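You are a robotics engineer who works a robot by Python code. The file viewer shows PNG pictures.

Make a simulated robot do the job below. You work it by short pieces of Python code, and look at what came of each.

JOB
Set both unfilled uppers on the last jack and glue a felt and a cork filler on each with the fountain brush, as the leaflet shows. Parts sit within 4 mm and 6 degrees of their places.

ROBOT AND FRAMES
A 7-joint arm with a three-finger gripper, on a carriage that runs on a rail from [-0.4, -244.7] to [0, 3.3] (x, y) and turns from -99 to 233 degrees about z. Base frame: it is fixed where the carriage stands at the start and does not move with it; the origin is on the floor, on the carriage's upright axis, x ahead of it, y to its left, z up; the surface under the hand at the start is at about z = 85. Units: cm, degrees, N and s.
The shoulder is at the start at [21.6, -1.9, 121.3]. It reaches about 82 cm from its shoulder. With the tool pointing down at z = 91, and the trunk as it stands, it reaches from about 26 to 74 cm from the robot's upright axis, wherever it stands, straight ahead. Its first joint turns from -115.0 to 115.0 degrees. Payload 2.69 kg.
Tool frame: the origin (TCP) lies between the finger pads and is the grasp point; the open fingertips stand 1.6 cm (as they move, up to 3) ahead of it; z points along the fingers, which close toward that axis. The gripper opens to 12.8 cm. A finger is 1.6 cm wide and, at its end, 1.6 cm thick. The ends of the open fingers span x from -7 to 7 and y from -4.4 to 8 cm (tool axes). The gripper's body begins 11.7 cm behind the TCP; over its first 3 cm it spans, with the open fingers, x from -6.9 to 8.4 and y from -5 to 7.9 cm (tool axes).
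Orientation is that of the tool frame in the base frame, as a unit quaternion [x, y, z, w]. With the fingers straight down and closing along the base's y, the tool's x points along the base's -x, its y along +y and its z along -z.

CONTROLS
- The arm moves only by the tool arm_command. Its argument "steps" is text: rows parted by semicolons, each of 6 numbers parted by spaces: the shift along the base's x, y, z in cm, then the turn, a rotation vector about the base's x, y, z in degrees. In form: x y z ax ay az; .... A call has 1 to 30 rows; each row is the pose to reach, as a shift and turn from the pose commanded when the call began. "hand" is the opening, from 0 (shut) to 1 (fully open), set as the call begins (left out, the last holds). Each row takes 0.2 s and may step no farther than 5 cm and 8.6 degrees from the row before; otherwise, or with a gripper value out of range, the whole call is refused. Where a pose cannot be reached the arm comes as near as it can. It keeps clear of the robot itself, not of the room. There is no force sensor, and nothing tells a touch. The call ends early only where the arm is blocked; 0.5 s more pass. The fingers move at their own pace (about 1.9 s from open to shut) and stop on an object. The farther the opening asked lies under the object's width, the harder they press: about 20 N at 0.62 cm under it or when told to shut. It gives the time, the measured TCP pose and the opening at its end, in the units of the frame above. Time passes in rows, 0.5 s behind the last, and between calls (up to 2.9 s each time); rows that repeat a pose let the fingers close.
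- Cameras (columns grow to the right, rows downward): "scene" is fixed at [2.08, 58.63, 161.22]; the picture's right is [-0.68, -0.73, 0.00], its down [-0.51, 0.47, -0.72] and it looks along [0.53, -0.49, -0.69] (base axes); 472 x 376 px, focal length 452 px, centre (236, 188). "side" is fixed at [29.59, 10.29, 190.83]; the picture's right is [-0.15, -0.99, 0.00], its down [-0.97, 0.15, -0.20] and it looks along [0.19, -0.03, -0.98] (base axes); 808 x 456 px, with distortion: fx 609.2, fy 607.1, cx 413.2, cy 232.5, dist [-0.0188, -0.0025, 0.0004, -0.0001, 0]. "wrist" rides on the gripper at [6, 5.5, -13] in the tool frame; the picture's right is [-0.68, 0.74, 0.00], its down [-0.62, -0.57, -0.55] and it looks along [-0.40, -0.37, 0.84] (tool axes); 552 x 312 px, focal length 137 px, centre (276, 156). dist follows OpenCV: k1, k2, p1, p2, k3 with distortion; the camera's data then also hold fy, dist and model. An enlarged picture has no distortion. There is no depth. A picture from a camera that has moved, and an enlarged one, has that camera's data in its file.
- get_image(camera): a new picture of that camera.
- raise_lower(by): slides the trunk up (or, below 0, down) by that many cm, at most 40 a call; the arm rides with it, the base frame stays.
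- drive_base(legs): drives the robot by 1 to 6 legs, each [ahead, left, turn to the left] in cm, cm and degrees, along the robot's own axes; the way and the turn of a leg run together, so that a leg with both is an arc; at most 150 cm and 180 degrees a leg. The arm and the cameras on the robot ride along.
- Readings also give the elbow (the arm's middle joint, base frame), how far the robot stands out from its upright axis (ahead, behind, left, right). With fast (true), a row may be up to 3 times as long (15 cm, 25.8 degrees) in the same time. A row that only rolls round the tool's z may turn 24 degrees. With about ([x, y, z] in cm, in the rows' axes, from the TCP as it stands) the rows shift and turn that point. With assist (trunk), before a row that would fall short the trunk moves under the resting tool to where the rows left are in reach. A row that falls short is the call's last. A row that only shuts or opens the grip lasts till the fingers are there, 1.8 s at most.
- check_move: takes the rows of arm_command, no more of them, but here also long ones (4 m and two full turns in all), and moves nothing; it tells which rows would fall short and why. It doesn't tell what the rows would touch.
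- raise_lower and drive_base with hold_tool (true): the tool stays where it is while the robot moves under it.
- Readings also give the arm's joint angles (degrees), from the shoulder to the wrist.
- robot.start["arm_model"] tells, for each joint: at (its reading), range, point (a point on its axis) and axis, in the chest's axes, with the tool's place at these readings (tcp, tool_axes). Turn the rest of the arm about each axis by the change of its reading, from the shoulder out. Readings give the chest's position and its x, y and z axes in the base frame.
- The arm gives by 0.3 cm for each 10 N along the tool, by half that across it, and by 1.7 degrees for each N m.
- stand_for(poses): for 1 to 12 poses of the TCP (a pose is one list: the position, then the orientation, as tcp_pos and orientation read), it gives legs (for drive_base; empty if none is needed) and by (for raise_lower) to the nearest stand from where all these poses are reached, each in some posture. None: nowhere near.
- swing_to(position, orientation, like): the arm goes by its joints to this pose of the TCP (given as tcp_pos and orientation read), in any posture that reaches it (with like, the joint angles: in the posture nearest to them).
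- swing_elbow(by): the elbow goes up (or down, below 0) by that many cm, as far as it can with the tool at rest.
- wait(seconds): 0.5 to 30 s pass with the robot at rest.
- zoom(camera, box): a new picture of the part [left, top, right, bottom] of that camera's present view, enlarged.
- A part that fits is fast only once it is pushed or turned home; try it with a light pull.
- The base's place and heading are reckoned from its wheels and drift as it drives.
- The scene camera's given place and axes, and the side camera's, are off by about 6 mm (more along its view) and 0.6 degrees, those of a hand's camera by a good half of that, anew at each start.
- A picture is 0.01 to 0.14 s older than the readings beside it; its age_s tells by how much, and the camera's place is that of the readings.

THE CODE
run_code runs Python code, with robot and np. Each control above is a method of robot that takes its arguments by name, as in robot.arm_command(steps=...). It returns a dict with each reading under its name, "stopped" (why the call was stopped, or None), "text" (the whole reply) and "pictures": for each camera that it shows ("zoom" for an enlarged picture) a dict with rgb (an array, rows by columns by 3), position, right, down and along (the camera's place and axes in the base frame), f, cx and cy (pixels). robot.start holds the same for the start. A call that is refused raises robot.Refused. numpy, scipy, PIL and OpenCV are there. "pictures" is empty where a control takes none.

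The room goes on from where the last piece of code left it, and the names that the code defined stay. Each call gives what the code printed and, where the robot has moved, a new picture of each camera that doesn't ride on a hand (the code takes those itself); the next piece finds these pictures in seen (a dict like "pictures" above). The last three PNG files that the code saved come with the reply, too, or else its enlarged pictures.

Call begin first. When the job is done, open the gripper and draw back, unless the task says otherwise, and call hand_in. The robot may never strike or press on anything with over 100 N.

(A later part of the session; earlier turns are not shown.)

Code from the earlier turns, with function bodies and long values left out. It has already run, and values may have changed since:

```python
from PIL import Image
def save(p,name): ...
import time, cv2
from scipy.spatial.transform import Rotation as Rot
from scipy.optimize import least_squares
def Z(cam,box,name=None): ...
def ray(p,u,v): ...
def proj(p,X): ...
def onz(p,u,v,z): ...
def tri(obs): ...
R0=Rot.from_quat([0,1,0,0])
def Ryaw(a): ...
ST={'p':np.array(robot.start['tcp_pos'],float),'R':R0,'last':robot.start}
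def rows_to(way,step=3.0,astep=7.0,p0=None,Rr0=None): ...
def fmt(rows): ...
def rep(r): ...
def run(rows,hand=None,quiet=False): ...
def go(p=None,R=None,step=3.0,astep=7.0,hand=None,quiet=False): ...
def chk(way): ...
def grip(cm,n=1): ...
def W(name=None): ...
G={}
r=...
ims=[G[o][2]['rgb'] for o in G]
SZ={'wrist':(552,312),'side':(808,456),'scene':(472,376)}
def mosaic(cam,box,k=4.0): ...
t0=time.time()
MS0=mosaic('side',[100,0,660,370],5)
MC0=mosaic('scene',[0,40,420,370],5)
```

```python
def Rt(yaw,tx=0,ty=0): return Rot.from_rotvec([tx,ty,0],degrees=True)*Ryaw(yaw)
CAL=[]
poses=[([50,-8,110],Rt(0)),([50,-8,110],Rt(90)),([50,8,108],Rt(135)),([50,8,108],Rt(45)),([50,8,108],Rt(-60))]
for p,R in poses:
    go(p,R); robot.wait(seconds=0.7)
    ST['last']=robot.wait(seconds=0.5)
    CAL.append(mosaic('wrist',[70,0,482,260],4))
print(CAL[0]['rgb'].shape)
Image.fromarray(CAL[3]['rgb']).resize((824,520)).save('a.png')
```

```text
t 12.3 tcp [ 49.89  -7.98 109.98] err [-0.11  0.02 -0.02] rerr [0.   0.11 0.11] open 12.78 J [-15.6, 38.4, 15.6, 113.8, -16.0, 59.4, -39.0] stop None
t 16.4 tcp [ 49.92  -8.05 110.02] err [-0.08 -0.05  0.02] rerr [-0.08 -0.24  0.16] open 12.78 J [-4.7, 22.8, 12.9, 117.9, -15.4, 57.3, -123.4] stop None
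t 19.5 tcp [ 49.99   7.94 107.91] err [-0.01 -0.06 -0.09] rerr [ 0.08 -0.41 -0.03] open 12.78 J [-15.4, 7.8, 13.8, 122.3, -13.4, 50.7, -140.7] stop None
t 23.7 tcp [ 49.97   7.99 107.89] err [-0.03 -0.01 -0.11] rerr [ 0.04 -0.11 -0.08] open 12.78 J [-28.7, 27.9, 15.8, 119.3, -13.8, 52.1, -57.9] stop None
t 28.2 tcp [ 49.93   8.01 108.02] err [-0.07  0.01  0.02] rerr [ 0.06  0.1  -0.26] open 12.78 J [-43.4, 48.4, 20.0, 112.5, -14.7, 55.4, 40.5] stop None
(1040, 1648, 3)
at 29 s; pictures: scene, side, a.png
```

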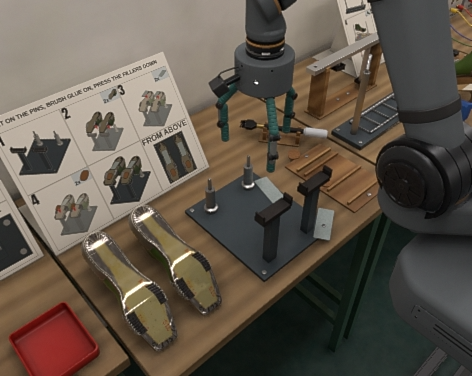

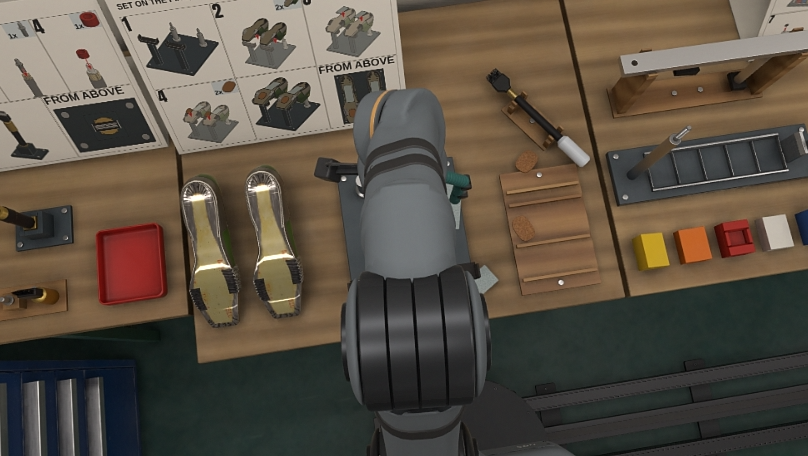

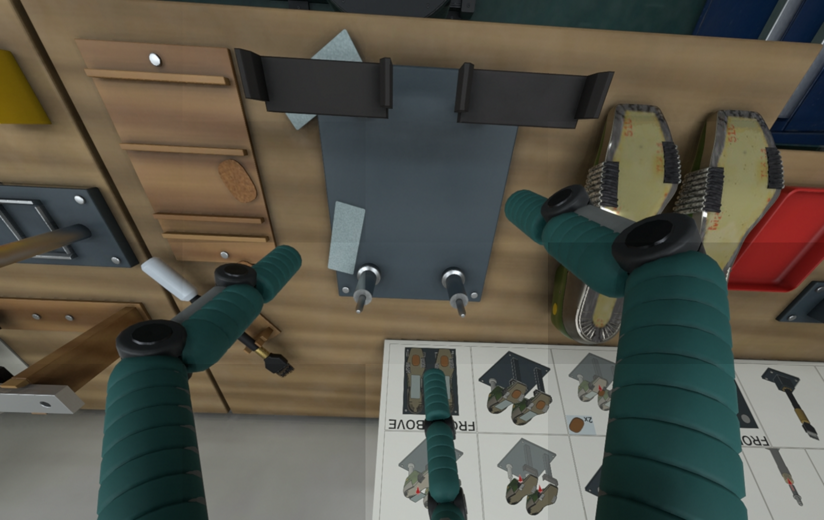

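```python
poses=[([48,28,108],Rt(-40)),([48,30,108],Rt(30)),([50,24,110],Rt(45,0,-25)),([50,20,110],Rt(0,-25,0)),([50,4,110],Rt(100,20,0)),([55,6,110],Rt(-120))]
for p,R in poses:
    chk([(p,R)])
    go(p,R); robot.wait(seconds=0.7)
    ST['last']=robot.wait(seconds=0.5)
    CAL.append(mosaic('wrist',[70,0,482,260],4))
Image.fromarray(CAL[6]['rgb']).resize((824,520)).save('a.png')
```

```text
every row is in reach
t 31.3 tcp [ 48.11  27.75 107.95] err [ 0.11 -0.25 -0.05] rerr [-0.04 -0.11 -0.13] open 12.78 J [-56.3, 32.1, 26.3, 101.6, -16.4, 60.9, 47.9] stop None
every row is in reach
t 35.0 tcp [ 48.11  29.92 107.91] err [ 0.11 -0.08 -0.09] rerr [-0.11 -0.03  0.27] open 12.78 J [-49.3, 19.7, 26.6, 101.2, -16.4, 61.2, -17.1] stop None
every row is in reach
t 37.7 tcp [ 49.9   24.04 109.89] err [-0.1   0.04 -0.11] rerr [-0.09 -0.15  0.02] open 12.78 J [-58.6, 34.5, 10.1, 130.2, -37.5, 22.3, 1.7] stop None
every row is in reach
t 40.9 tcp [ 49.92  19.92 110.06] err [-0.08 -0.08  0.06] rerr [ 0.18 -0.14 -0.09] open 12.78 J [-55.4, 27.2, 32.8, 91.3, -46.9, 82.7, 15.3] stop None
every row is in reach
t 45.7 tcp [ 49.94   3.91 109.95] err [-0.06 -0.09 -0.05] rerr [ 0.11  0.15 -0.17] open 12.78 J [-1.7, 13.8, 13.6, 122.0, 9.1, 60.6, -145.4] stop None
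would fall short: row 1 (row 1: joint 7 at its end (1 is at the shoulder); short by 3.1 cm and 80.0 degrees; another posture of the arm reaches the last pose; with assist the robot looks for a place from which the rows are in reach)
!! time_s: 50.2
tcp_pos: [52.16, 4.95, 109.99]
orientation: [0.979, -0.169, -0.075, -0.089]
opening: 12.78
joint angles: [58.3, -75.5, 38.5, 77.4, -8.8, 80.1, -171.7]
elbow: [34.05, -7.31, 144.01]
out of reach, approached as far as the arm can: row 10 (row 10: joint 7 at its end (1 is at the shoulder); short by 0.3 cm and 7.0 degrees)
joints allow a turn about the tool's z of: [340.0, 0.0]
trunk travel left (down, up): [-85.0, 14.0]
robot x, y, heading: [0.21, -0.13, -0.0]
stands out: [61.7, 21.8, 24.3, 265.8]
chest position: [-0.06, 0.01, 123.97]
chest axes: [[1.0, 0.0, 0.0002], [0.0, 1.0, 0.0001], [-0.0002, -0.0001, 1.0]]
t 50.2 tcp [ 52.16   4.95 109.99] err [-2.84 -1.05 -0.01] rerr [  4.93  13.63 -79.2 ] open 12.78 J [58.3, -75.5, 38.5, 77.4, -8.8, 80.1, -171.7] stop None
Traceback (most recent call last):
  File "code11", line 5, in <module>
    go(p,R); robot.wait(seconds=0.7)
    ~~^^^^^
  File "code7", line 37, in go
    return run(rows_to([(ST['p'] if p is None else p,ST['R'] if R is None else R)],step,astep),hand,quiet)
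  File "code7", line 33, in run
    raise RuntimeError('stopped')
RuntimeError: stopped
at 50 s; pictures: scene, side, 275_zoom.png, 276_zoom.png, 277_zoom.png
```

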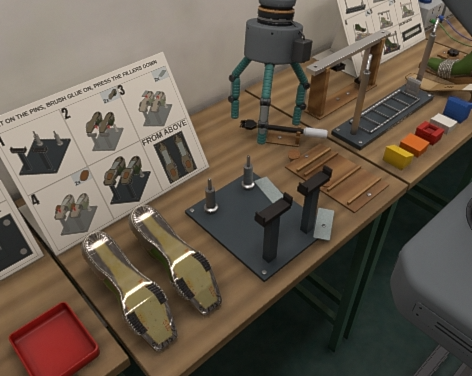

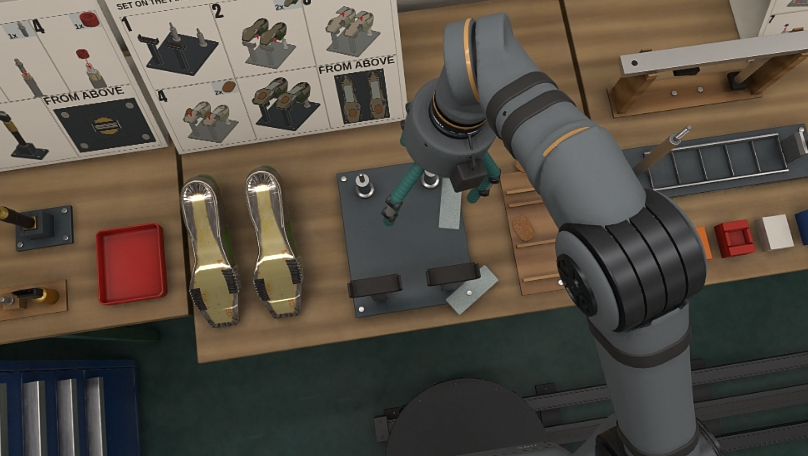

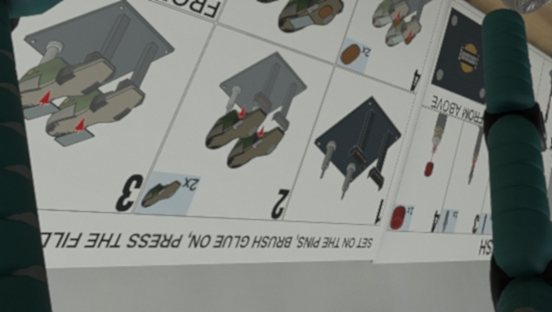

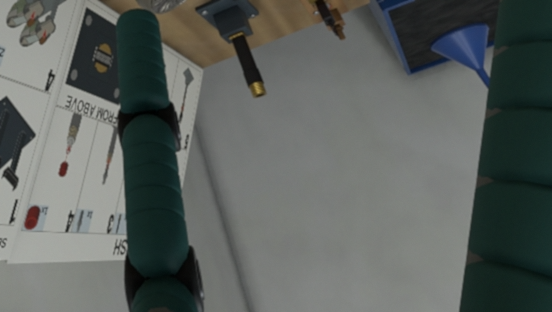

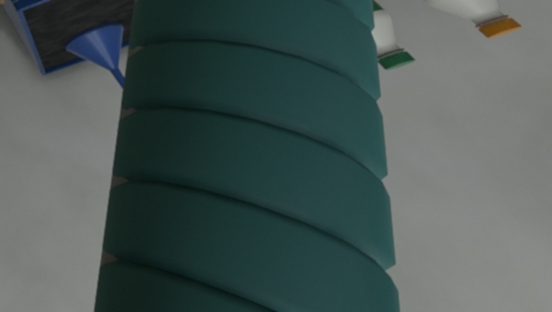

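```python
def reach(rows):
    idx=sorted(set(np.linspace(0,len(rows)-1,min(len(rows),20)).round().astype(int)))
    t=robot.check_move(steps=fmt([rows[i] for i in idx]))['text']
    return t
def path(way,step=3.0,astep=7.0,hand=None,quiet=False,check=True):
    rows=rows_to(way,step,astep)
    if check:
        t=reach(rows)
        if 'every row is in reach' not in t: raise RuntimeError(t)
    return run(rows,hand,quiet)
def go(p=None,R=None,step=3.0,astep=7.0,hand=None,quiet=False,check=True):
    return path([(ST['p'] if p is None else p,ST['R'] if R is None else R)],step,astep,hand,quiet,check)
def settle(s=0.8):
    ST['last']=robot.wait(seconds=s); return ST['last']
for p,R in [([52,6,109],Rt(150)),([52,8,108],Rt(60))]:
    go(p,R); settle(1.0)
    CAL.append(mosaic('wrist',[70,0,482,260],4))
print(len(CAL))
import pickle
pickle.dump((CAL,MS0,MC0),open('cal.pkl','wb'))
Image.fromarray(CAL[6]['rgb']).resize((824,520)).save('a.png')
```

```text
t 52.0 tcp [ 51.92   5.97 108.85] err [-0.08 -0.03 -0.15] rerr [0.36 0.02 0.2 ] open 12.78 J [57.6, -84.5, 36.4, 82.2, -19.8, 72.1, -143.3] stop None
t 56.0 tcp [ 51.73   7.98 107.86] err [-0.27 -0.02 -0.14] rerr [-0.2  -0.11  0.26] open 12.78 J [60.4, -90.2, 41.0, 76.4, -20.9, 73.7, -50.8] stop None
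12
at 57 s; pictures: scene, side, a.png
```

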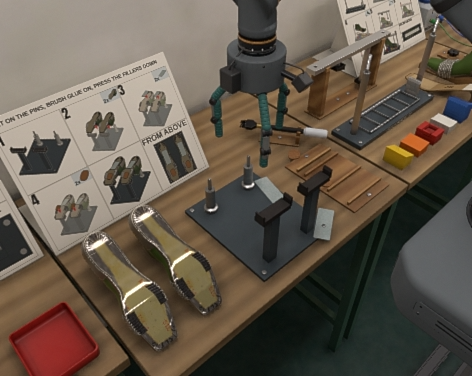

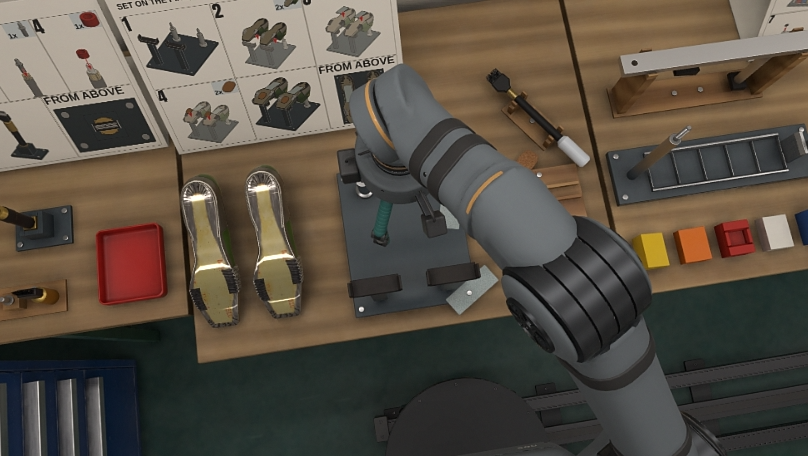

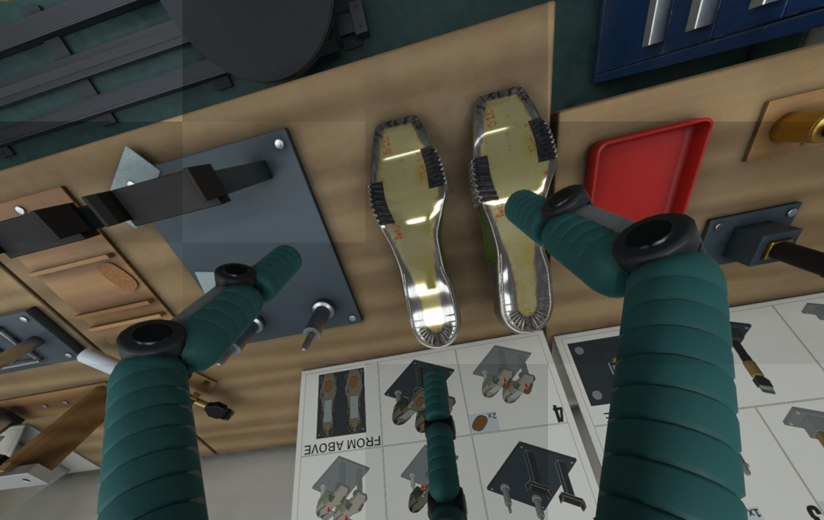

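```python
DEL={'wrist':np.zeros(6),'side':np.zeros(6),'scene':np.zeros(6)}
def cor(p,d=None):
    d=DEL[p['cam']] if d is None else d
    A=np.stack([p['right'],p['down'],p['along']],1).astype(float)
    U,_,Vt=np.linalg.svd(A);A=U@Vt
    B=A@Rot.from_rotvec(d[3:6],degrees=True).as_matrix()
    q=dict(p);q.update(position=np.array(p['position'],float)+A@d[:3],right=B[:,0],down=B[:,1],along=B[:,2]);return q
def ortho(p,X,e1,e2,w,h,res):
    nu,nv=int(round(w/res)),int(round(h/res))
    a=(np.arange(nu)-(nu-1)/2)*res;b=(np.arange(nv)-(nv-1)/2)*res
    P=np.asarray(X,float)+a[None,:,None]*np.asarray(e1,float)+b[:,None,None]*np.asarray(e2,float)
    uv=proj(p,P).astype(np.float32)-0.5
    bad=((P-p['position'])@p['along'])<1
    uv[bad]=-100
    return cv2.remap(np.asarray(p['rgb']),uv[...,0],uv[...,1],cv2.INTER_LINEAR)
s=2764/2371
lp=[tri([(MS0,a[0]*s,a[1]*s),(MC0,*b)])[0] for a,b in [((1308,511),(1046,634)),((343,656),(281,1077)),((1201,294),(908,453)),((467,19),(298,345))]]
lp=np.array(lp);print(lp)
c=lp.mean(0);n=np.linalg.svd(lp-c)[2][2];n*=np.sign(n[2]);print(n,(lp-c)@n)
le1=lp[0]-lp[1];le1-=n*(le1@n);le1/=np.linalg.norm(le1);le2=np.cross(le1,n);print(le1,le2)
def onplane(p,u,v,c,n):
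    o,d=ray(p,u,v);return o+d*((c-o)@n)/(d@n)
g=cv2.cvtColor(MS0['rgb'],cv2.COLOR_RGB2GRAY)
mask=np.zeros_like(g);cv2.fillPoly(mask,[np.int32(np.array([[130,80],[1200,40],[1270,490],[370,625]])*s)],255)
cs=cv2.goodFeaturesToTrack(cv2.GaussianBlur(g,(0,0),3),45,0.02,90,mask=mask,blockSize=15)[:,0]
LM=[dict(X=onplane(MS0,u,v,c,n),e1=le1,e2=le2,sz=3.0,ref=(u,v),name='L') for u,v in cs]
EX,EY=np.array([0,-1.,0]),np.array([-1.,0,0])
for nm,(u,v),z,sz in [('FL',(1035,759),85.9,1.8),('FR',(1468,695),85.9,1.8),('NL',(1109,1308),85.9,1.8),('NR',(1561,1238),85.9,1.8),('rk1',(1854,742),85.4,1.6),('rk2',(1946,1195),85.4,1.6),('n1',(2177,665),86.5,1.8),('n2',(2216,836),86.5,1.8),('cork1',(1802,686),85.3,4.5),('cork2',(1788,968),85.3,4.5),('f1c',(1435,964),85.8,2),('f1d',(1518,970),85.8,2),('f1a',(1530,764),85.8,2),('f2c',(1521,1329),85.8,2),('f2b',(1682,1186),85.8,2)]:
    LM.append(dict(X=onz(MS0,u*s,v*s,z),e1=EX,e2=EY,sz=sz,ref=(u*s,v*s),name=nm))
VIEWS=[MS0,MC0]+CAL
def gray(im): return cv2.GaussianBlur(cv2.cvtColor(im,cv2.COLOR_RGB2GRAY).astype(np.float32),(0,0),1.2)
def peak(T,I):
    m=cv2.matchTemplate(I,T,cv2.TM_CCOEFF_NORMED);j,i=np.unravel_index(m.argmax(),m.shape)
    if not(0<i<m.shape[1]-1 and 0<j<m.shape[0]-1): return 0,0,0
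    dx=0.5*(m[j,i-1]-m[j,i+1])/(m[j,i-1]-2*m[j,i]+m[j,i+1]);dy=0.5*(m[j-1,i]-m[j+1,i])/(m[j-1,i]-2*m[j,i]+m[j+1,i])
    return i+dx-(m.shape[1]-1)/2,j+dy-(m.shape[0]-1)/2,m[j,i]
def match_all(search,thr):
    obs=[];V=[cor(v) for v in VIEWS];res=0.04
    for li,L in enumerate(LM):
        nn=np.cross(L['e1'],L['e2'])
        Xr=onplane(V[0],*L['ref'],L['X'],nn)
        T=gray(ortho(V[0],Xr,L['e1'],L['e2'],L['sz'],L['sz'],res))
        obs.append((0,li,*L['ref']))
        for vi in range(1,len(V)):
            d=L['X']-V[vi]['position']
            if d@V[vi]['along']<5 or abs(d@nn)/np.linalg.norm(d)<0.4: continue
            I=gray(ortho(V[vi],L['X'],L['e1'],L['e2'],L['sz']+2*search,L['sz']+2*search,res))
            dx,dy,sc=peak(T,I)
            if sc>thr: obs.append((vi,li,*proj(V[vi],L['X']+res*(dx*L['e1']+dy*L['e2']))))
    return np.array(obs)
def BA(obs,sp=0.03,sr=0.06):
    nv,nl=len(VIEWS),len(LM)
    vi=obs[:,0].astype(int);li=obs[:,1].astype(int)
    def unpack(x): return x[:18].reshape(3,6),x[18:18+6*(nv-2)].reshape(-1,6),x[18+6*(nv-2):].reshape(-1,3)
    X0=np.array([L['X'] for L in LM])
    def f(x):
        D,E,X=unpack(x);r=np.zeros((len(obs),2))
        for k in range(nv):
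            q=cor(VIEWS[k],D[k] if k<2 else D[2]+E[k-2]);m=vi==k
            r[m]=(proj(q,X[li[m]])-obs[m,2:])/(1.0 if k<2 else 0.6)
        return np.concatenate([r.ravel(),(E/np.array([sp]*3+[sr]*3)).ravel(),(D/np.array([.6]*3+[.6]*3)).ravel(),((X-X0)/5).ravel()])
    x0=np.concatenate([DEL['side'],DEL['scene'],DEL['wrist'],np.zeros(6*(nv-2)),X0.ravel()])
    so=least_squares(f,x0,loss='soft_l1',max_nfev=40)
    D,E,X=unpack(so.x)
    DEL['side'],DEL['scene'],DEL['wrist']=D[0].copy(),D[1].copy(),D[2].copy()
    for L,x in zip(LM,X): L['X']=x
    r=np.linalg.norm(so.fun[:2*len(obs)].reshape(-1,2),axis=1)
    print(len(obs),'med',np.median(r),'n>3',(r>3).sum());print(D);return r,E
obs=match_all(1.6,0.8);r,E=BA(obs)
obs=match_all(0.5,0.8);r,E=BA(obs);r,E=BA(obs[r<3])
print(E)
for L in LM:
    if L['name']!='L': print(L['name'],L['X'])
```

```text
[[ 71.018   4.328  85.131]
 [ 70.678  46.428  85.861]
 [ 76.817   7.705  95.194]
 [ 84.191  32.071 109.064]]
[-0.868 -0.017  0.496] [ 0.041 -0.011 -0.053  0.023]
[ 0.009 -1.    -0.018] [-0.497  0.011 -0.868]
489 med 0.5270438970656047 n>3 46
[[ 0.437  0.279  0.416  0.218 -0.032  0.036]
 [ 0.576 -0.023  0.337  0.381 -0.672 -0.41 ]
 [-0.018 -0.11   0.284 -0.506 -0.085  0.029]]
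452 med 0.2697057112255915 n>3 2
[[ 0.318  0.235  0.517  0.198  0.012  0.072]
 [ 0.391 -0.051  0.463  0.378 -0.586 -0.396]
 [-0.008 -0.108  0.287 -0.522 -0.092  0.057]]
450 med 0.25960751814233896 n>3 0
[[ 0.319  0.236  0.518  0.199  0.011  0.075]
 [ 0.389 -0.05   0.463  0.378 -0.585 -0.394]
 [-0.007 -0.109  0.288 -0.522 -0.094  0.059]]
[[-0.005  0.025  0.009 -0.057  0.024 -0.026]
 [-0.001  0.014 -0.01  -0.003 -0.072 -0.004]
 [ 0.027  0.043 -0.012 -0.062  0.048 -0.078]
 [ 0.014 -0.025  0.005  0.063 -0.029 -0.01 ]
 [-0.015 -0.031 -0.005  0.112 -0.071 -0.03 ]
 [-0.004 -0.009 -0.083 -0.033  0.004 -0.014]
 [-0.022  0.002  0.013 -0.008  0.036  0.008]
 [-0.019 -0.006  0.068  0.014 -0.069  0.013]
 [ 0.006  0.003 -0.009  0.008 -0.01   0.046]
 [ 0.009 -0.022  0.003  0.005  0.083  0.017]
 [ 0.031 -0.017 -0.015  0.054  0.071  0.015]
 [-0.014  0.049  0.027 -0.058 -0.017  0.049]]
FL [61.822 17.454 86.271]
FR [61.848 -1.122 86.203]
NL [38.444 17.469 86.367]
NR [38.313 -0.92  87.766]
rk1 [ 57.333 -17.054  85.891]
rk2 [ 37.796 -17.062  85.879]
n1 [ 58.324 -30.991  86.87 ]
n2 [ 50.773 -30.982  86.858]
cork1 [ 60.204 -15.371  85.76 ]
cork2 [ 48.16  -12.422  85.849]
f1c [50.498  2.163 86.231]
f1d [49.723 -1.232 86.192]
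f1a [58.447 -3.242 86.23 ]
f2c [35.061  1.146 86.221]
f2b [39.788 -6.363 86.232]
at 57 s; pictures: none, as the robot has not moved
```

```python
from PIL import ImageDraw
MS=cor(MS0);MC=cor(MC0);CV=[cor(v) for v in CAL]
P={'pinL':((1107.5,744),(1047,694.5)),'pinR':((1403,700),(1243,579)),'cFL':((1006,738),(924,855)),'cNL':((1085,1342),(1322,1200)),
'rackNL':((1781,1250),(1772,858)),'rackFL':((1688,743),(1425,634)),'rackNR':((2115,1197),(1946,723)),
'restLa':((1262,1160),(1437,762)),'tabNR':((2215,1256),(2037,727)),'brushend':((2052,693),(1637,472)),'rail':((2097,1134),(1900,686))}
for k,(a,b) in P.items(): print(k,*tri([(MS,a[0]*s,a[1]*s),(MC,*b)]))
LP=np.array([L['X'] for L in LM if L['name']=='L']);c=LP.mean(0);n=np.linalg.svd(LP-c)[2][2];n*=np.sign(n[2]);print(n,np.abs((LP-c)@n).max())
le1=np.cross([0,0,1],n);le1/=np.linalg.norm(le1);le2=np.cross(le1,n);print(le1,le2)
Xc=onplane(MS,1112*s,412*s,c,n)
go([42,-22,118],Rt(30))
LZ=cor(dict(Z('side',[300,55,434,131]),cam='side'))
LF=ortho(LZ,Xc,le1,le2,11,12,0.0125);Image.fromarray(LF).save('a.png')
```

```text
pinL [59.121 13.951 95.593] [0.01, 0.01]
pinR [59.1    2.385 95.606] [0.01, 0.01]
cFL [63.077 18.574 85.845] [0.02, 0.02]
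cNL [37.23  18.659 86.096] [0.04, 0.04]
rackNL [36.635 -9.909 85.897] [0.02, 0.02]
rackFL [ 58.555 -10.182  85.339] [0.01, 0.01]
rackNR [ 36.687 -24.033  85.41 ] [0.0, 0.0]
restLa [ 41.     10.212 102.162] [0.38, 0.38]
tabNR [ 33.74  -27.766  84.805] [0.04, 0.04]
brushend [ 57.342 -24.833  88.902] [0.05, 0.05]
rail [ 39.266 -23.523  86.444] [0.0, 0.0]
[-0.865 -0.005  0.501] 0.03119450327299407
[ 0.006 -1.     0.   ] [-0.501 -0.003 -0.866]
t 60.0 tcp [ 41.93 -21.95 117.95] err [-0.07  0.05 -0.05] rerr [-0.22 -0.06  0.27] open 12.78 J [93.4, -83.8, 22.0, 85.8, -25.0, 85.5, -64.7] stop None
at 60 s; pictures: scene, side, a.png
```

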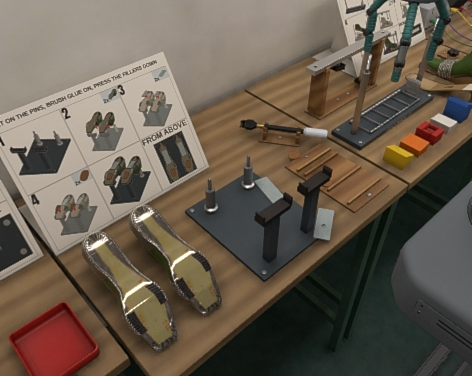

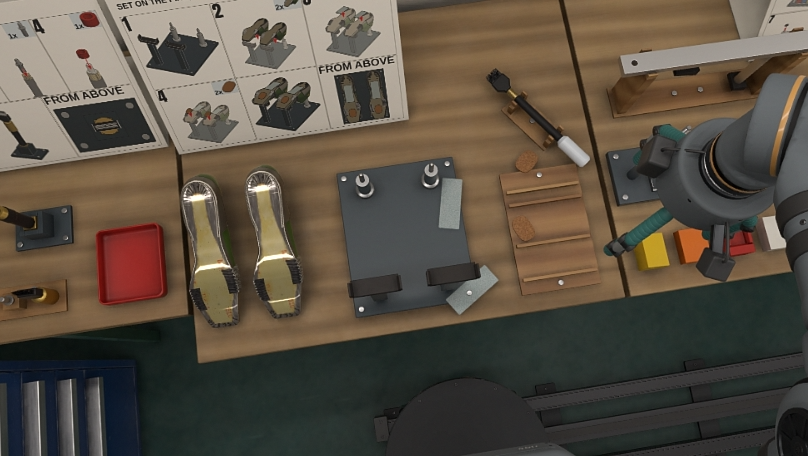

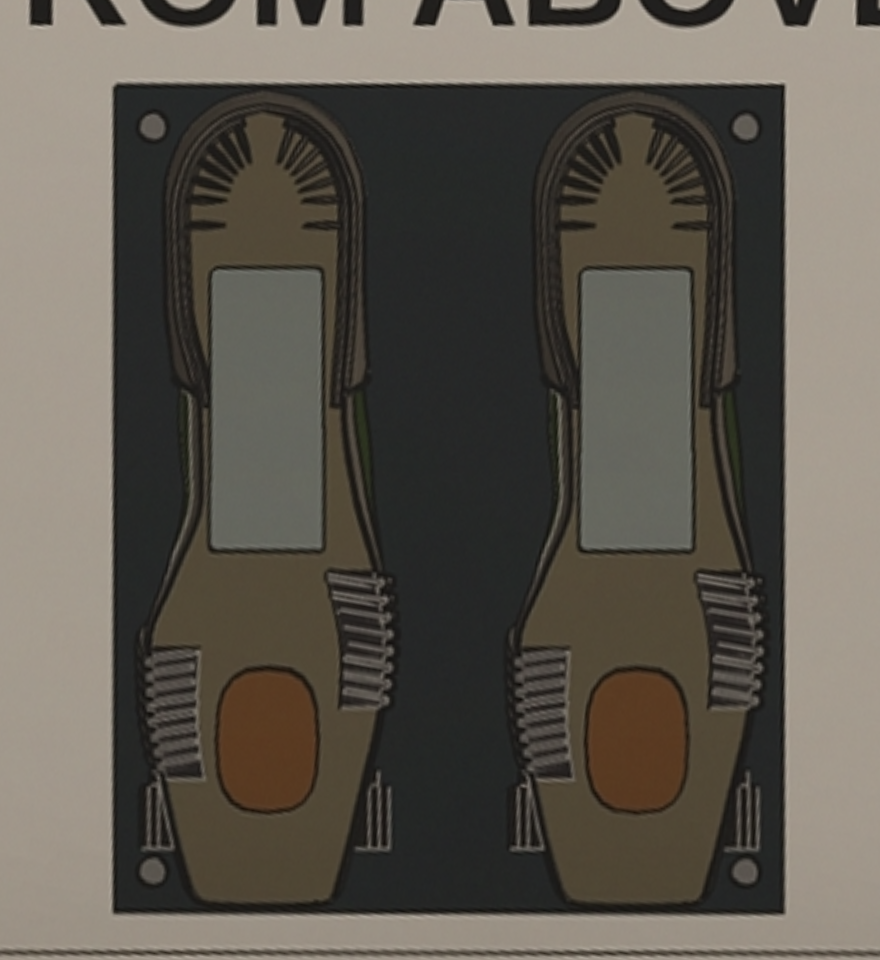

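```python
def sweep(ref,u,v,views,z0,z1,sz=1.6,res=0.04,nrm=(0,0,1),dz=0.05,top=3):
    nrm=np.array(nrm,float);nrm/=np.linalg.norm(nrm);e1=EX-nrm*(EX@nrm);e1/=np.linalg.norm(e1);e2=np.cross(e1,nrm)
    best=[]
    for z in np.arange(z0,z1,dz):
        X=onz(ref,u,v,z);T=gray(ortho(ref,X,e1,e2,sz,sz,res));T=T-T.mean();T/=np.linalg.norm(T)+1e-6
        sc=[]
        for q in views:
            I=gray(ortho(q,X,e1,e2,sz,sz,res));I=I-I.mean();sc.append((I*T).sum()/(np.linalg.norm(I)+1e-6))
        best.append((np.sort(sc)[-top:].mean(),z))
    sc,z=max(best);return onz(ref,u,v,z),round(float(sc),2)
def crop(p,box,name,scale=1.0,marks=None,grid=100):
    im=Image.fromarray(np.asarray(p['rgb'])).crop(box);im=im.resize((int(im.width*scale),int(im.height*scale)),Image.LANCZOS);d=ImageDraw.Draw(im)
    if grid:
        for x in range((box[0]//grid+1)*grid,box[2],grid): d.line([((x-box[0])*scale,0),((x-box[0])*scale,8)],fill='cyan');d.text(((x-box[0])*scale+2,8),str(x),fill='cyan')
        for y in range((box[1]//grid+1)*grid,box[3],grid): d.line([(0,(y-box[1])*scale),(8,(y-box[1])*scale)],fill='cyan');d.text((10,(y-box[1])*scale-5),str(y),fill='cyan')
    for X in (marks if marks is not None else []):
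        u,v=(proj(p,X)-box[:2])*scale;d.ellipse([u-2,v-2,u+2,v+2],outline='red')
    if name: im.save(name)
    return im
def gridortho(p,X,e1,e2,w,h,res,name=None,gain=1.0,polys=(),g=1):
    im=np.clip(ortho(p,X,e1,e2,w,h,res).astype(float)*gain,0,255).astype(np.uint8);im=Image.fromarray(im);d=ImageDraw.Draw(im,'RGBA')
    X=np.asarray(X,float);a0=X@e1;b0=X@e2;s1=np.sign(e1[np.abs(e1).argmax()]);s2=np.sign(e2[np.abs(e2).argmax()])
    for a in range(int(np.ceil(a0-w/2)),int(np.floor(a0+w/2))+1):
        if a%g: continue
        u=(a-a0)/res+(im.width-1)/2;d.line([(u,0),(u,im.height)],fill=(0,255,255,50));d.text((u+2,2),str(int(a*s1)),fill='cyan')
    for b in range(int(np.ceil(b0-h/2)),int(np.floor(b0+h/2))+1):
        if b%g: continue
        v=(b-b0)/res+(im.height-1)/2;d.line([(0,v),(im.width,v)],fill=(0,255,255,50));d.text((2,v),str(int(b*s2)),fill='cyan')
    for Q in polys:
        Q=np.asarray(Q,float)-X;d.line([(q@e1/res+(im.width-1)/2,q@e2/res+(im.height-1)/2) for q in Q],fill=(255,0,0,255))
    if name: im.save(name)
    return im
others=[MC]+CV
F={'A':{'pL_in_back':(699,1180),'pL_in_front':(724,1271),'pR_in_back':(791,1102),'pR_in_front':(822,1203),'toe':(795,1335),'txt':(815,1285),'txt2':(785,1070),'heel':(690,755),'crL':(650,832),'crR':(735,816),'stL':(674,975),'stR':(778,962)},
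   'B':{'pL_in_back':(431,1221),'pL_in_front':(460,1310),'pR_in_back':(521,1144),'pR_in_front':(555,1243),'toe':(530,1373),'txt':(551,1323),'txt2':(516,1110),'heel':(418,795),'crL':(378,872),'crR':(470,858),'stL':(402,1017),'stR':(508,1002)}}
SF={}
for sh in F:
    SF[sh]={}
    for k,(u,v) in F[sh].items():
        X,sc=sweep(MS,u*s,v*s,others,87,99);SF[sh][k]=X;print(sh,k,X,sc)
```

```text
A pL_in_back [45.398 32.289 91.2  ] 0.98
A pL_in_front [41.996 32.186 89.   ] 0.7
A pR_in_back [47.712 28.203 92.25 ] 0.8
A pR_in_front [43.862 27.766 90.55 ] 0.94
A toe [38.206 27.94  98.   ] 0.85
A txt [40.067 27.34  96.3  ] 0.56
A txt2 [50.05  29.272 87.   ] 0.75
A heel [61.139 29.914 95.6  ] 0.62
A crL [58.106 31.587 96.3  ] 0.57
A crR [58.712 28.627 94.75 ] 0.53
A stL [53.155 31.925 93.35 ] 0.79
A stR [53.062 27.891 93.3  ] 0.69
B pL_in_back [45.384 42.723 91.3  ] 0.97
B pL_in_front [42.052 42.616 89.1  ] 0.94
B pR_in_back [46.514 36.883 98.5  ] 0.83
B pR_in_front [43.895 38.241 90.6  ] 0.95
B toe [39.377 40.74  87.   ] 0.79
B txt [41.228 39.708 87.05 ] 0.54
B txt2 [47.764 36.92  98.6  ] 0.79
B heel [61.133 40.396 95.65 ] 0.58
B crL [57.896 41.683 97.05 ] 0.64
B crR [58.611 38.912 94.75 ] 0.5
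B stL [53.017 42.353 93.75 ] 0.67
B stR [53.028 38.325 93.55 ] 0.82
at 60 s; pictures: none, as the robot has not moved
```

```python
go([44,14,122],Rt(0))
Rv=Rot.from_rotvec(np.array([0.683,0.730,0])*44,degrees=True)*Rt(15)
print(Rv.apply([0,0,1]))
go([42,22,120],Rv);settle(1)
def Zat(cam,X,wcm=None,k=6):
    base={'scene':dict(seen_c),'side':dict(seen_s)}[cam] if cam!='wrist' else None
    if cam=='wrist':
        base=dict(W(),cam='wrist')
    u,v=proj(cor(base),X);Wd,Ht=SZ[cam];tw,th=Wd/k,Ht/k
    l=np.clip(u-tw/2,0,Wd-tw);t=np.clip(v-th/2,0,Ht-th)
    p=dict(Z(cam,[l,t,l+tw,t+th]),cam=cam,tcp=np.array(ST['last']['tcp_pos']),quat=np.array(ST['last']['orientation']),opening=ST['last']['opening'])
    return cor(p)
seen_c=dict(robot.start['pictures']['scene'],cam='scene');seen_s=dict(robot.start['pictures']['side'],cam='side')
def tool(r=None):
    r=ST['last'] if r is None else r
    return np.array(r['tcp_pos'],float),Rot.from_quat(r['orientation'])
FT={};ims=[]
for o in [10,7,5.2,3.5,2,0]:
    grip(o);settle(0.5)
    p,R=tool();q=Zat('scene',p+R.apply([0,0,0.5]),k=4.5);FT[o]=(q,p,R,ST['last']['opening'])
    im=Image.fromarray(q['rgb']);d=ImageDraw.Draw(im);r=ST['last']['opening']/2+0.8
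    for a in [90,210,330]:
        for z in [0,1,2,3]:
            u,v=proj(q,p+R.apply([r*np.cos(np.radians(a)),r*np.sin(np.radians(a)),z]));d.line([(u-3,v),(u+3,v)],fill='red')
    ims.append(np.array(im))
Image.fromarray(np.vstack([np.hstack(ims[:3]),np.hstack(ims[3:])])).save('a.png')
```

```text
t 63.1 tcp [ 43.87  13.96 121.85] err [-0.13 -0.04 -0.15] rerr [-0.46 -0.11 -0.  ] open 12.78 J [58.8, -101.7, 29.3, 64.6, -33.3, 104.5, 10.0] stop None
[-0.507  0.474 -0.72 ]
t 65.2 tcp [ 41.93  21.93 119.94] err [-0.07 -0.07 -0.06] rerr [-0.14 -0.22 -0.03] open 12.78 J [54.1, -81.9, 44.9, 59.3, 3.8, 112.9, -28.6] stop None
t 66.9 tcp [ 41.95  21.95 119.92] err [-0.05 -0.05 -0.08] rerr [-0.14 -0.22 -0.03] open 9.98 J [54.2, -82.0, 44.8, 59.3, 3.8, 112.8, -28.5] stop None
t 68.2 tcp [ 41.95  21.95 119.92] err [-0.05 -0.05 -0.08] rerr [-0.14 -0.22 -0.03] open 6.97 J [54.2, -82.0, 44.8, 59.3, 3.8, 112.8, -28.5] stop None
t 69.5 tcp [ 41.95  21.95 119.92] err [-0.05 -0.05 -0.08] rerr [-0.14 -0.22 -0.03] open 5.16 J [54.2, -82.0, 44.8, 59.3, 3.8, 112.8, -28.5] stop None
t 70.8 tcp [ 41.95  21.95 119.92] err [-0.05 -0.05 -0.08] rerr [-0.14 -0.22 -0.03] open 3.49 J [54.2, -82.0, 44.8, 59.3, 3.8, 112.8, -28.5] stop None
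t 72.0 tcp [ 41.95  21.95 119.92] err [-0.05 -0.05 -0.08] rerr [-0.14 -0.22 -0.03] open 1.95 J [54.2, -82.0, 44.8, 59.3, 3.8, 112.8, -28.5] stop None
t 73.2 tcp [ 41.95  21.95 119.92] err [-0.05 -0.05 -0.08] rerr [-0.14 -0.22 -0.03] open 0.26 J [54.2, -82.0, 44.8, 59.3, 3.8, 112.8, -28.5] stop None
at 74 s; pictures: scene, side, a.png
```

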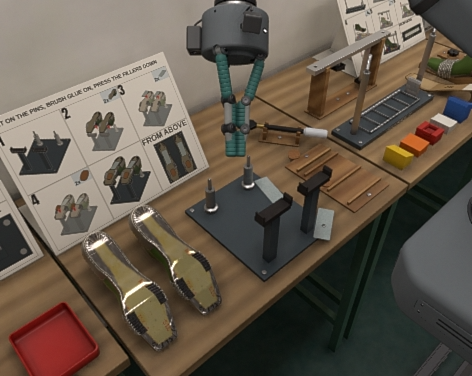

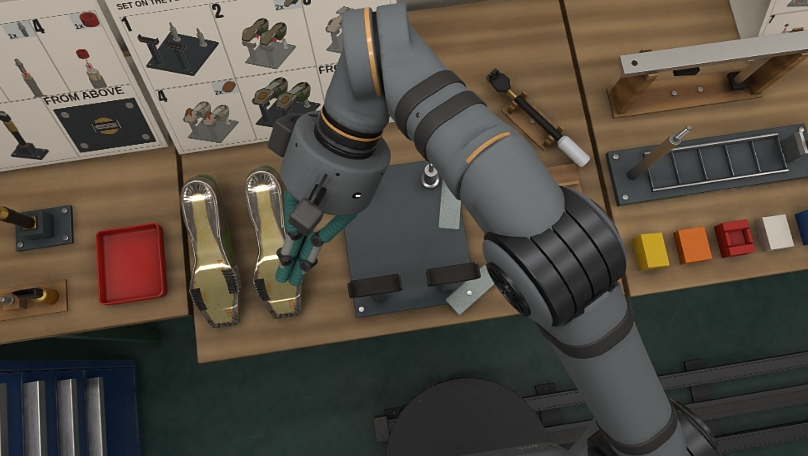

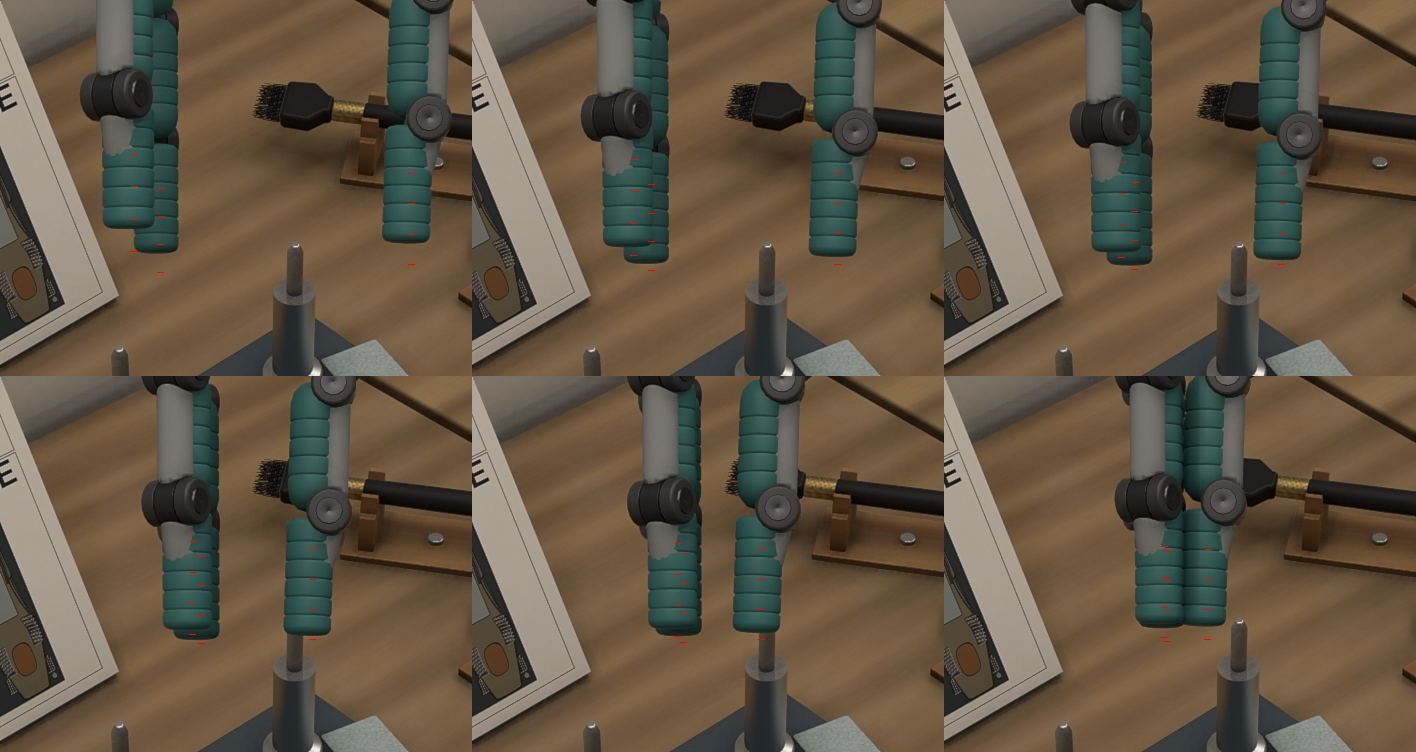

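```python
def ztip(o): return float(np.interp(o,[0.25,2,3.5,4.4,5.2,7,8.5,10,12.8],[2.5,2.76,2.86,2.88,2.86,2.72,2.52,2.27,1.6]))
def finger_pts(p,R,o,zs=(0,)):
    r=o/2+0.8;out=[];t=np.radians(np.arange(0,361,10))
    for a in [90,210,330]:
        for z in zs:
            out.append(p+R.apply(np.stack([r*np.cos(np.radians(a))+0.8*np.cos(t),r*np.sin(np.radians(a))+0.8*np.sin(t),0*t+ztip(o)-z],1)))
    return out
def overlay(q,polys,k=1,col=(255,0,0),gain=1.0):
    im=cv2.resize(np.clip(np.asarray(q['rgb']).astype(float)*gain,0,255).astype(np.uint8),None,fx=k,fy=k,interpolation=cv2.INTER_CUBIC)
    for Q in polys:
        uv=proj(q,np.asarray(Q,float))*k-0.5
        cv2.polylines(im,[np.int32(uv*16)],False,col,1,cv2.LINE_AA,4)
    return im
grip(5.2);settle(0.5);p,R=tool();o=ST['last']['opening']
qw=Zat('wrist',p+R.apply([0,0,1.5]),k=5);qc=Zat('scene',p+R.apply([0,0,1.5]),k=6);qs=Zat('side',p+R.apply([0,0,1.5]),k=6)
fp=finger_pts(p,R,o,(0.15,1.2))
Image.fromarray(overlay(qw,fp,2,gain=1.5)).save('a.png');Image.fromarray(overlay(qc,fp,2,gain=1.3)).save('b.png');Image.fromarray(overlay(qs,fp,1,gain=1.3)).save('c.png')
```

```text
t 74.7 tcp [ 41.95  21.95 119.92] err [-0.05 -0.05 -0.08] rerr [-0.14 -0.22 -0.03] open 5.22 J [54.2, -82.0, 44.8, 59.3, 3.8, 112.8, -28.5] stop None
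at 75 s; pictures: scene, side, a.png, b.png, c.png
```

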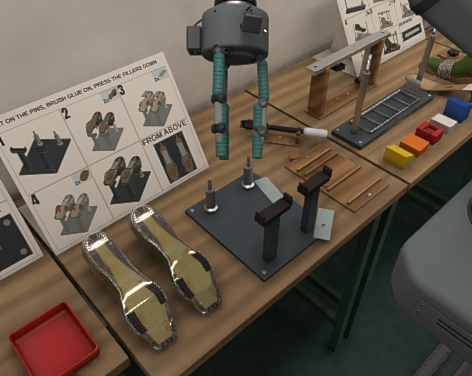

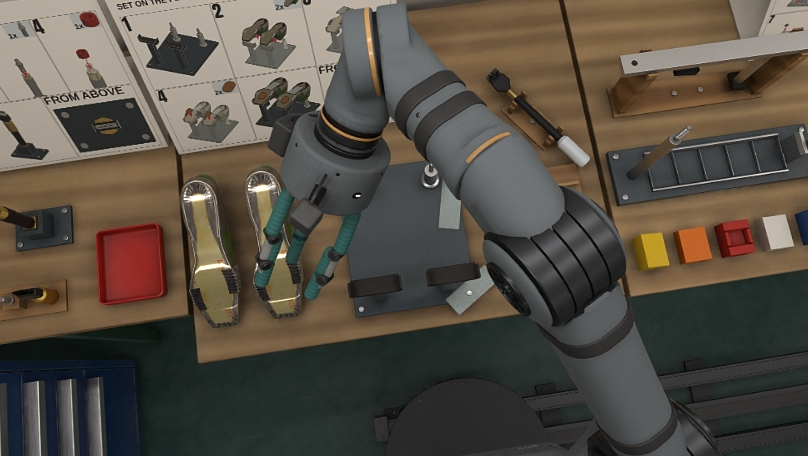

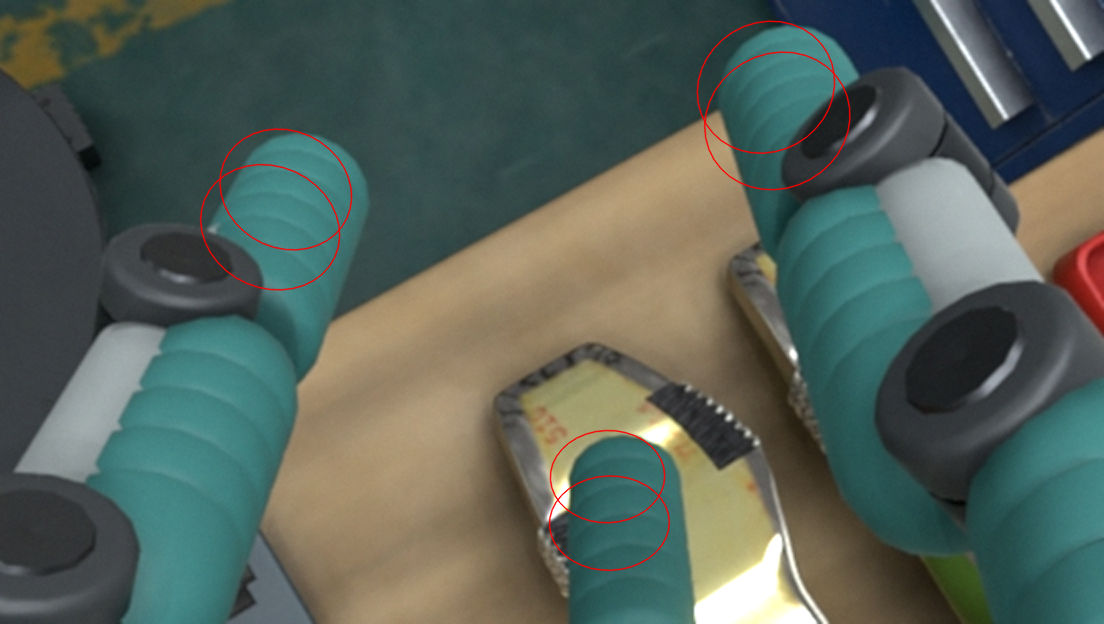

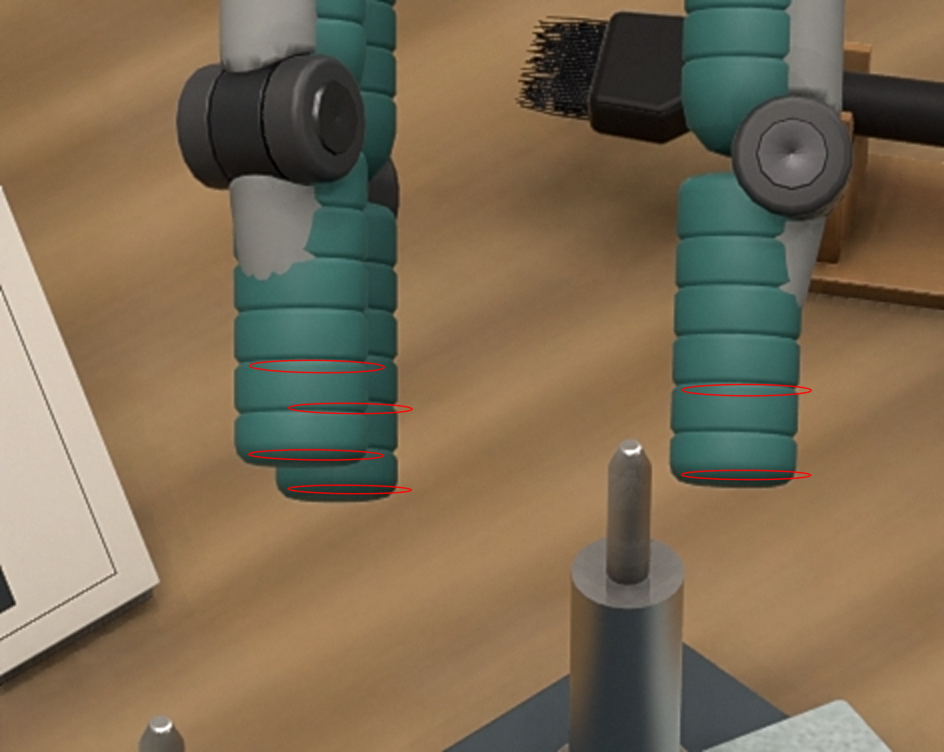

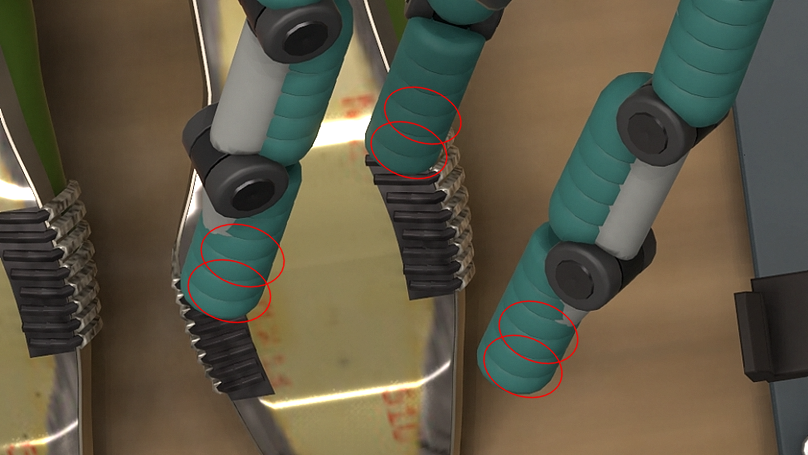

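```python
for v in CAL[:4]+CAL[-2:]:
    R=Rot.from_quat(v['quat']);print(R.inv().apply(v['position']-v['tcp']),R.inv().apply(v['along']),R.inv().apply(v['right']))
FW=[(qw,qc,qs,p,tool()[1],o)]
ims=[]
for yaw in [0,120,-100]:
    if yaw==-100: go([48,22,106],Rt(0))
    go([48,22,106],Rt(yaw));settle(1)
    p,R=tool();o=ST['last']['opening']
    qw=Zat('wrist',p+R.apply([0,0,1.5]),k=5);qc=Zat('scene',p+R.apply([0,0,1.5]),k=6);qs=None
    FW.append((qw,qc,qs,p,R,o))
    fp=finger_pts(p,R,o,(0.15,1.2))
    a=overlay(qw,fp,1,gain=1.5);b=overlay(qc,fp,1,gain=1.3)
    ims.append(np.hstack([np.vstack([a,np.zeros((64,552,3),np.uint8)]),b]))
Image.fromarray(np.vstack(ims)).save('a.png')
```

```text
[  5.935   5.518 -12.997] [-0.405 -0.371  0.836] [-0.676  0.737 -0.   ]
[  6.004   5.295 -12.928] [-0.406 -0.37   0.836] [-0.677  0.736 -0.003]
[  6.155   5.366 -13.073] [-0.404 -0.368  0.838] [-0.676  0.737 -0.002]
[  5.923   5.267 -13.141] [-0.405 -0.368  0.837] [-0.676  0.737 -0.003]
[  6.096   5.478 -13.047] [-0.403 -0.373  0.836] [-0.677  0.736  0.003]
[  5.908   5.398 -13.053] [-0.403 -0.372  0.836] [-0.677  0.736  0.002]
t 77.1 tcp [ 48.07  21.97 105.87] err [ 0.07 -0.03 -0.13] rerr [-0.34  0.   -0.  ] open 5.22 J [52.3, -99.1, 50.4, 62.1, -23.0, 80.1, 24.1] stop None
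t 82.0 tcp [ 47.94  21.95 105.96] err [-0.06 -0.05 -0.04] rerr [ 0.2  -0.11  0.41] open 5.22 J [43.1, -90.1, 43.6, 74.5, -20.2, 72.7, -93.7] stop None
t 87.0 tcp [ 47.95  21.96 105.99] err [-0.05 -0.04 -0.01] rerr [-0.23 -0.34 -0.23] open 5.22 J [47.5, -94.7, 45.9, 67.5, -22.7, 78.7, 25.3] stop None
t 90.3 tcp [ 47.96  21.96 105.98] err [-0.04 -0.04 -0.02] rerr [-0.   -0.   -0.23] open 5.22 J [54.4, -101.1, 51.4, 57.4, -24.5, 84.6, 122.4] stop None
at 91 s; pictures: scene, side, a.png
```

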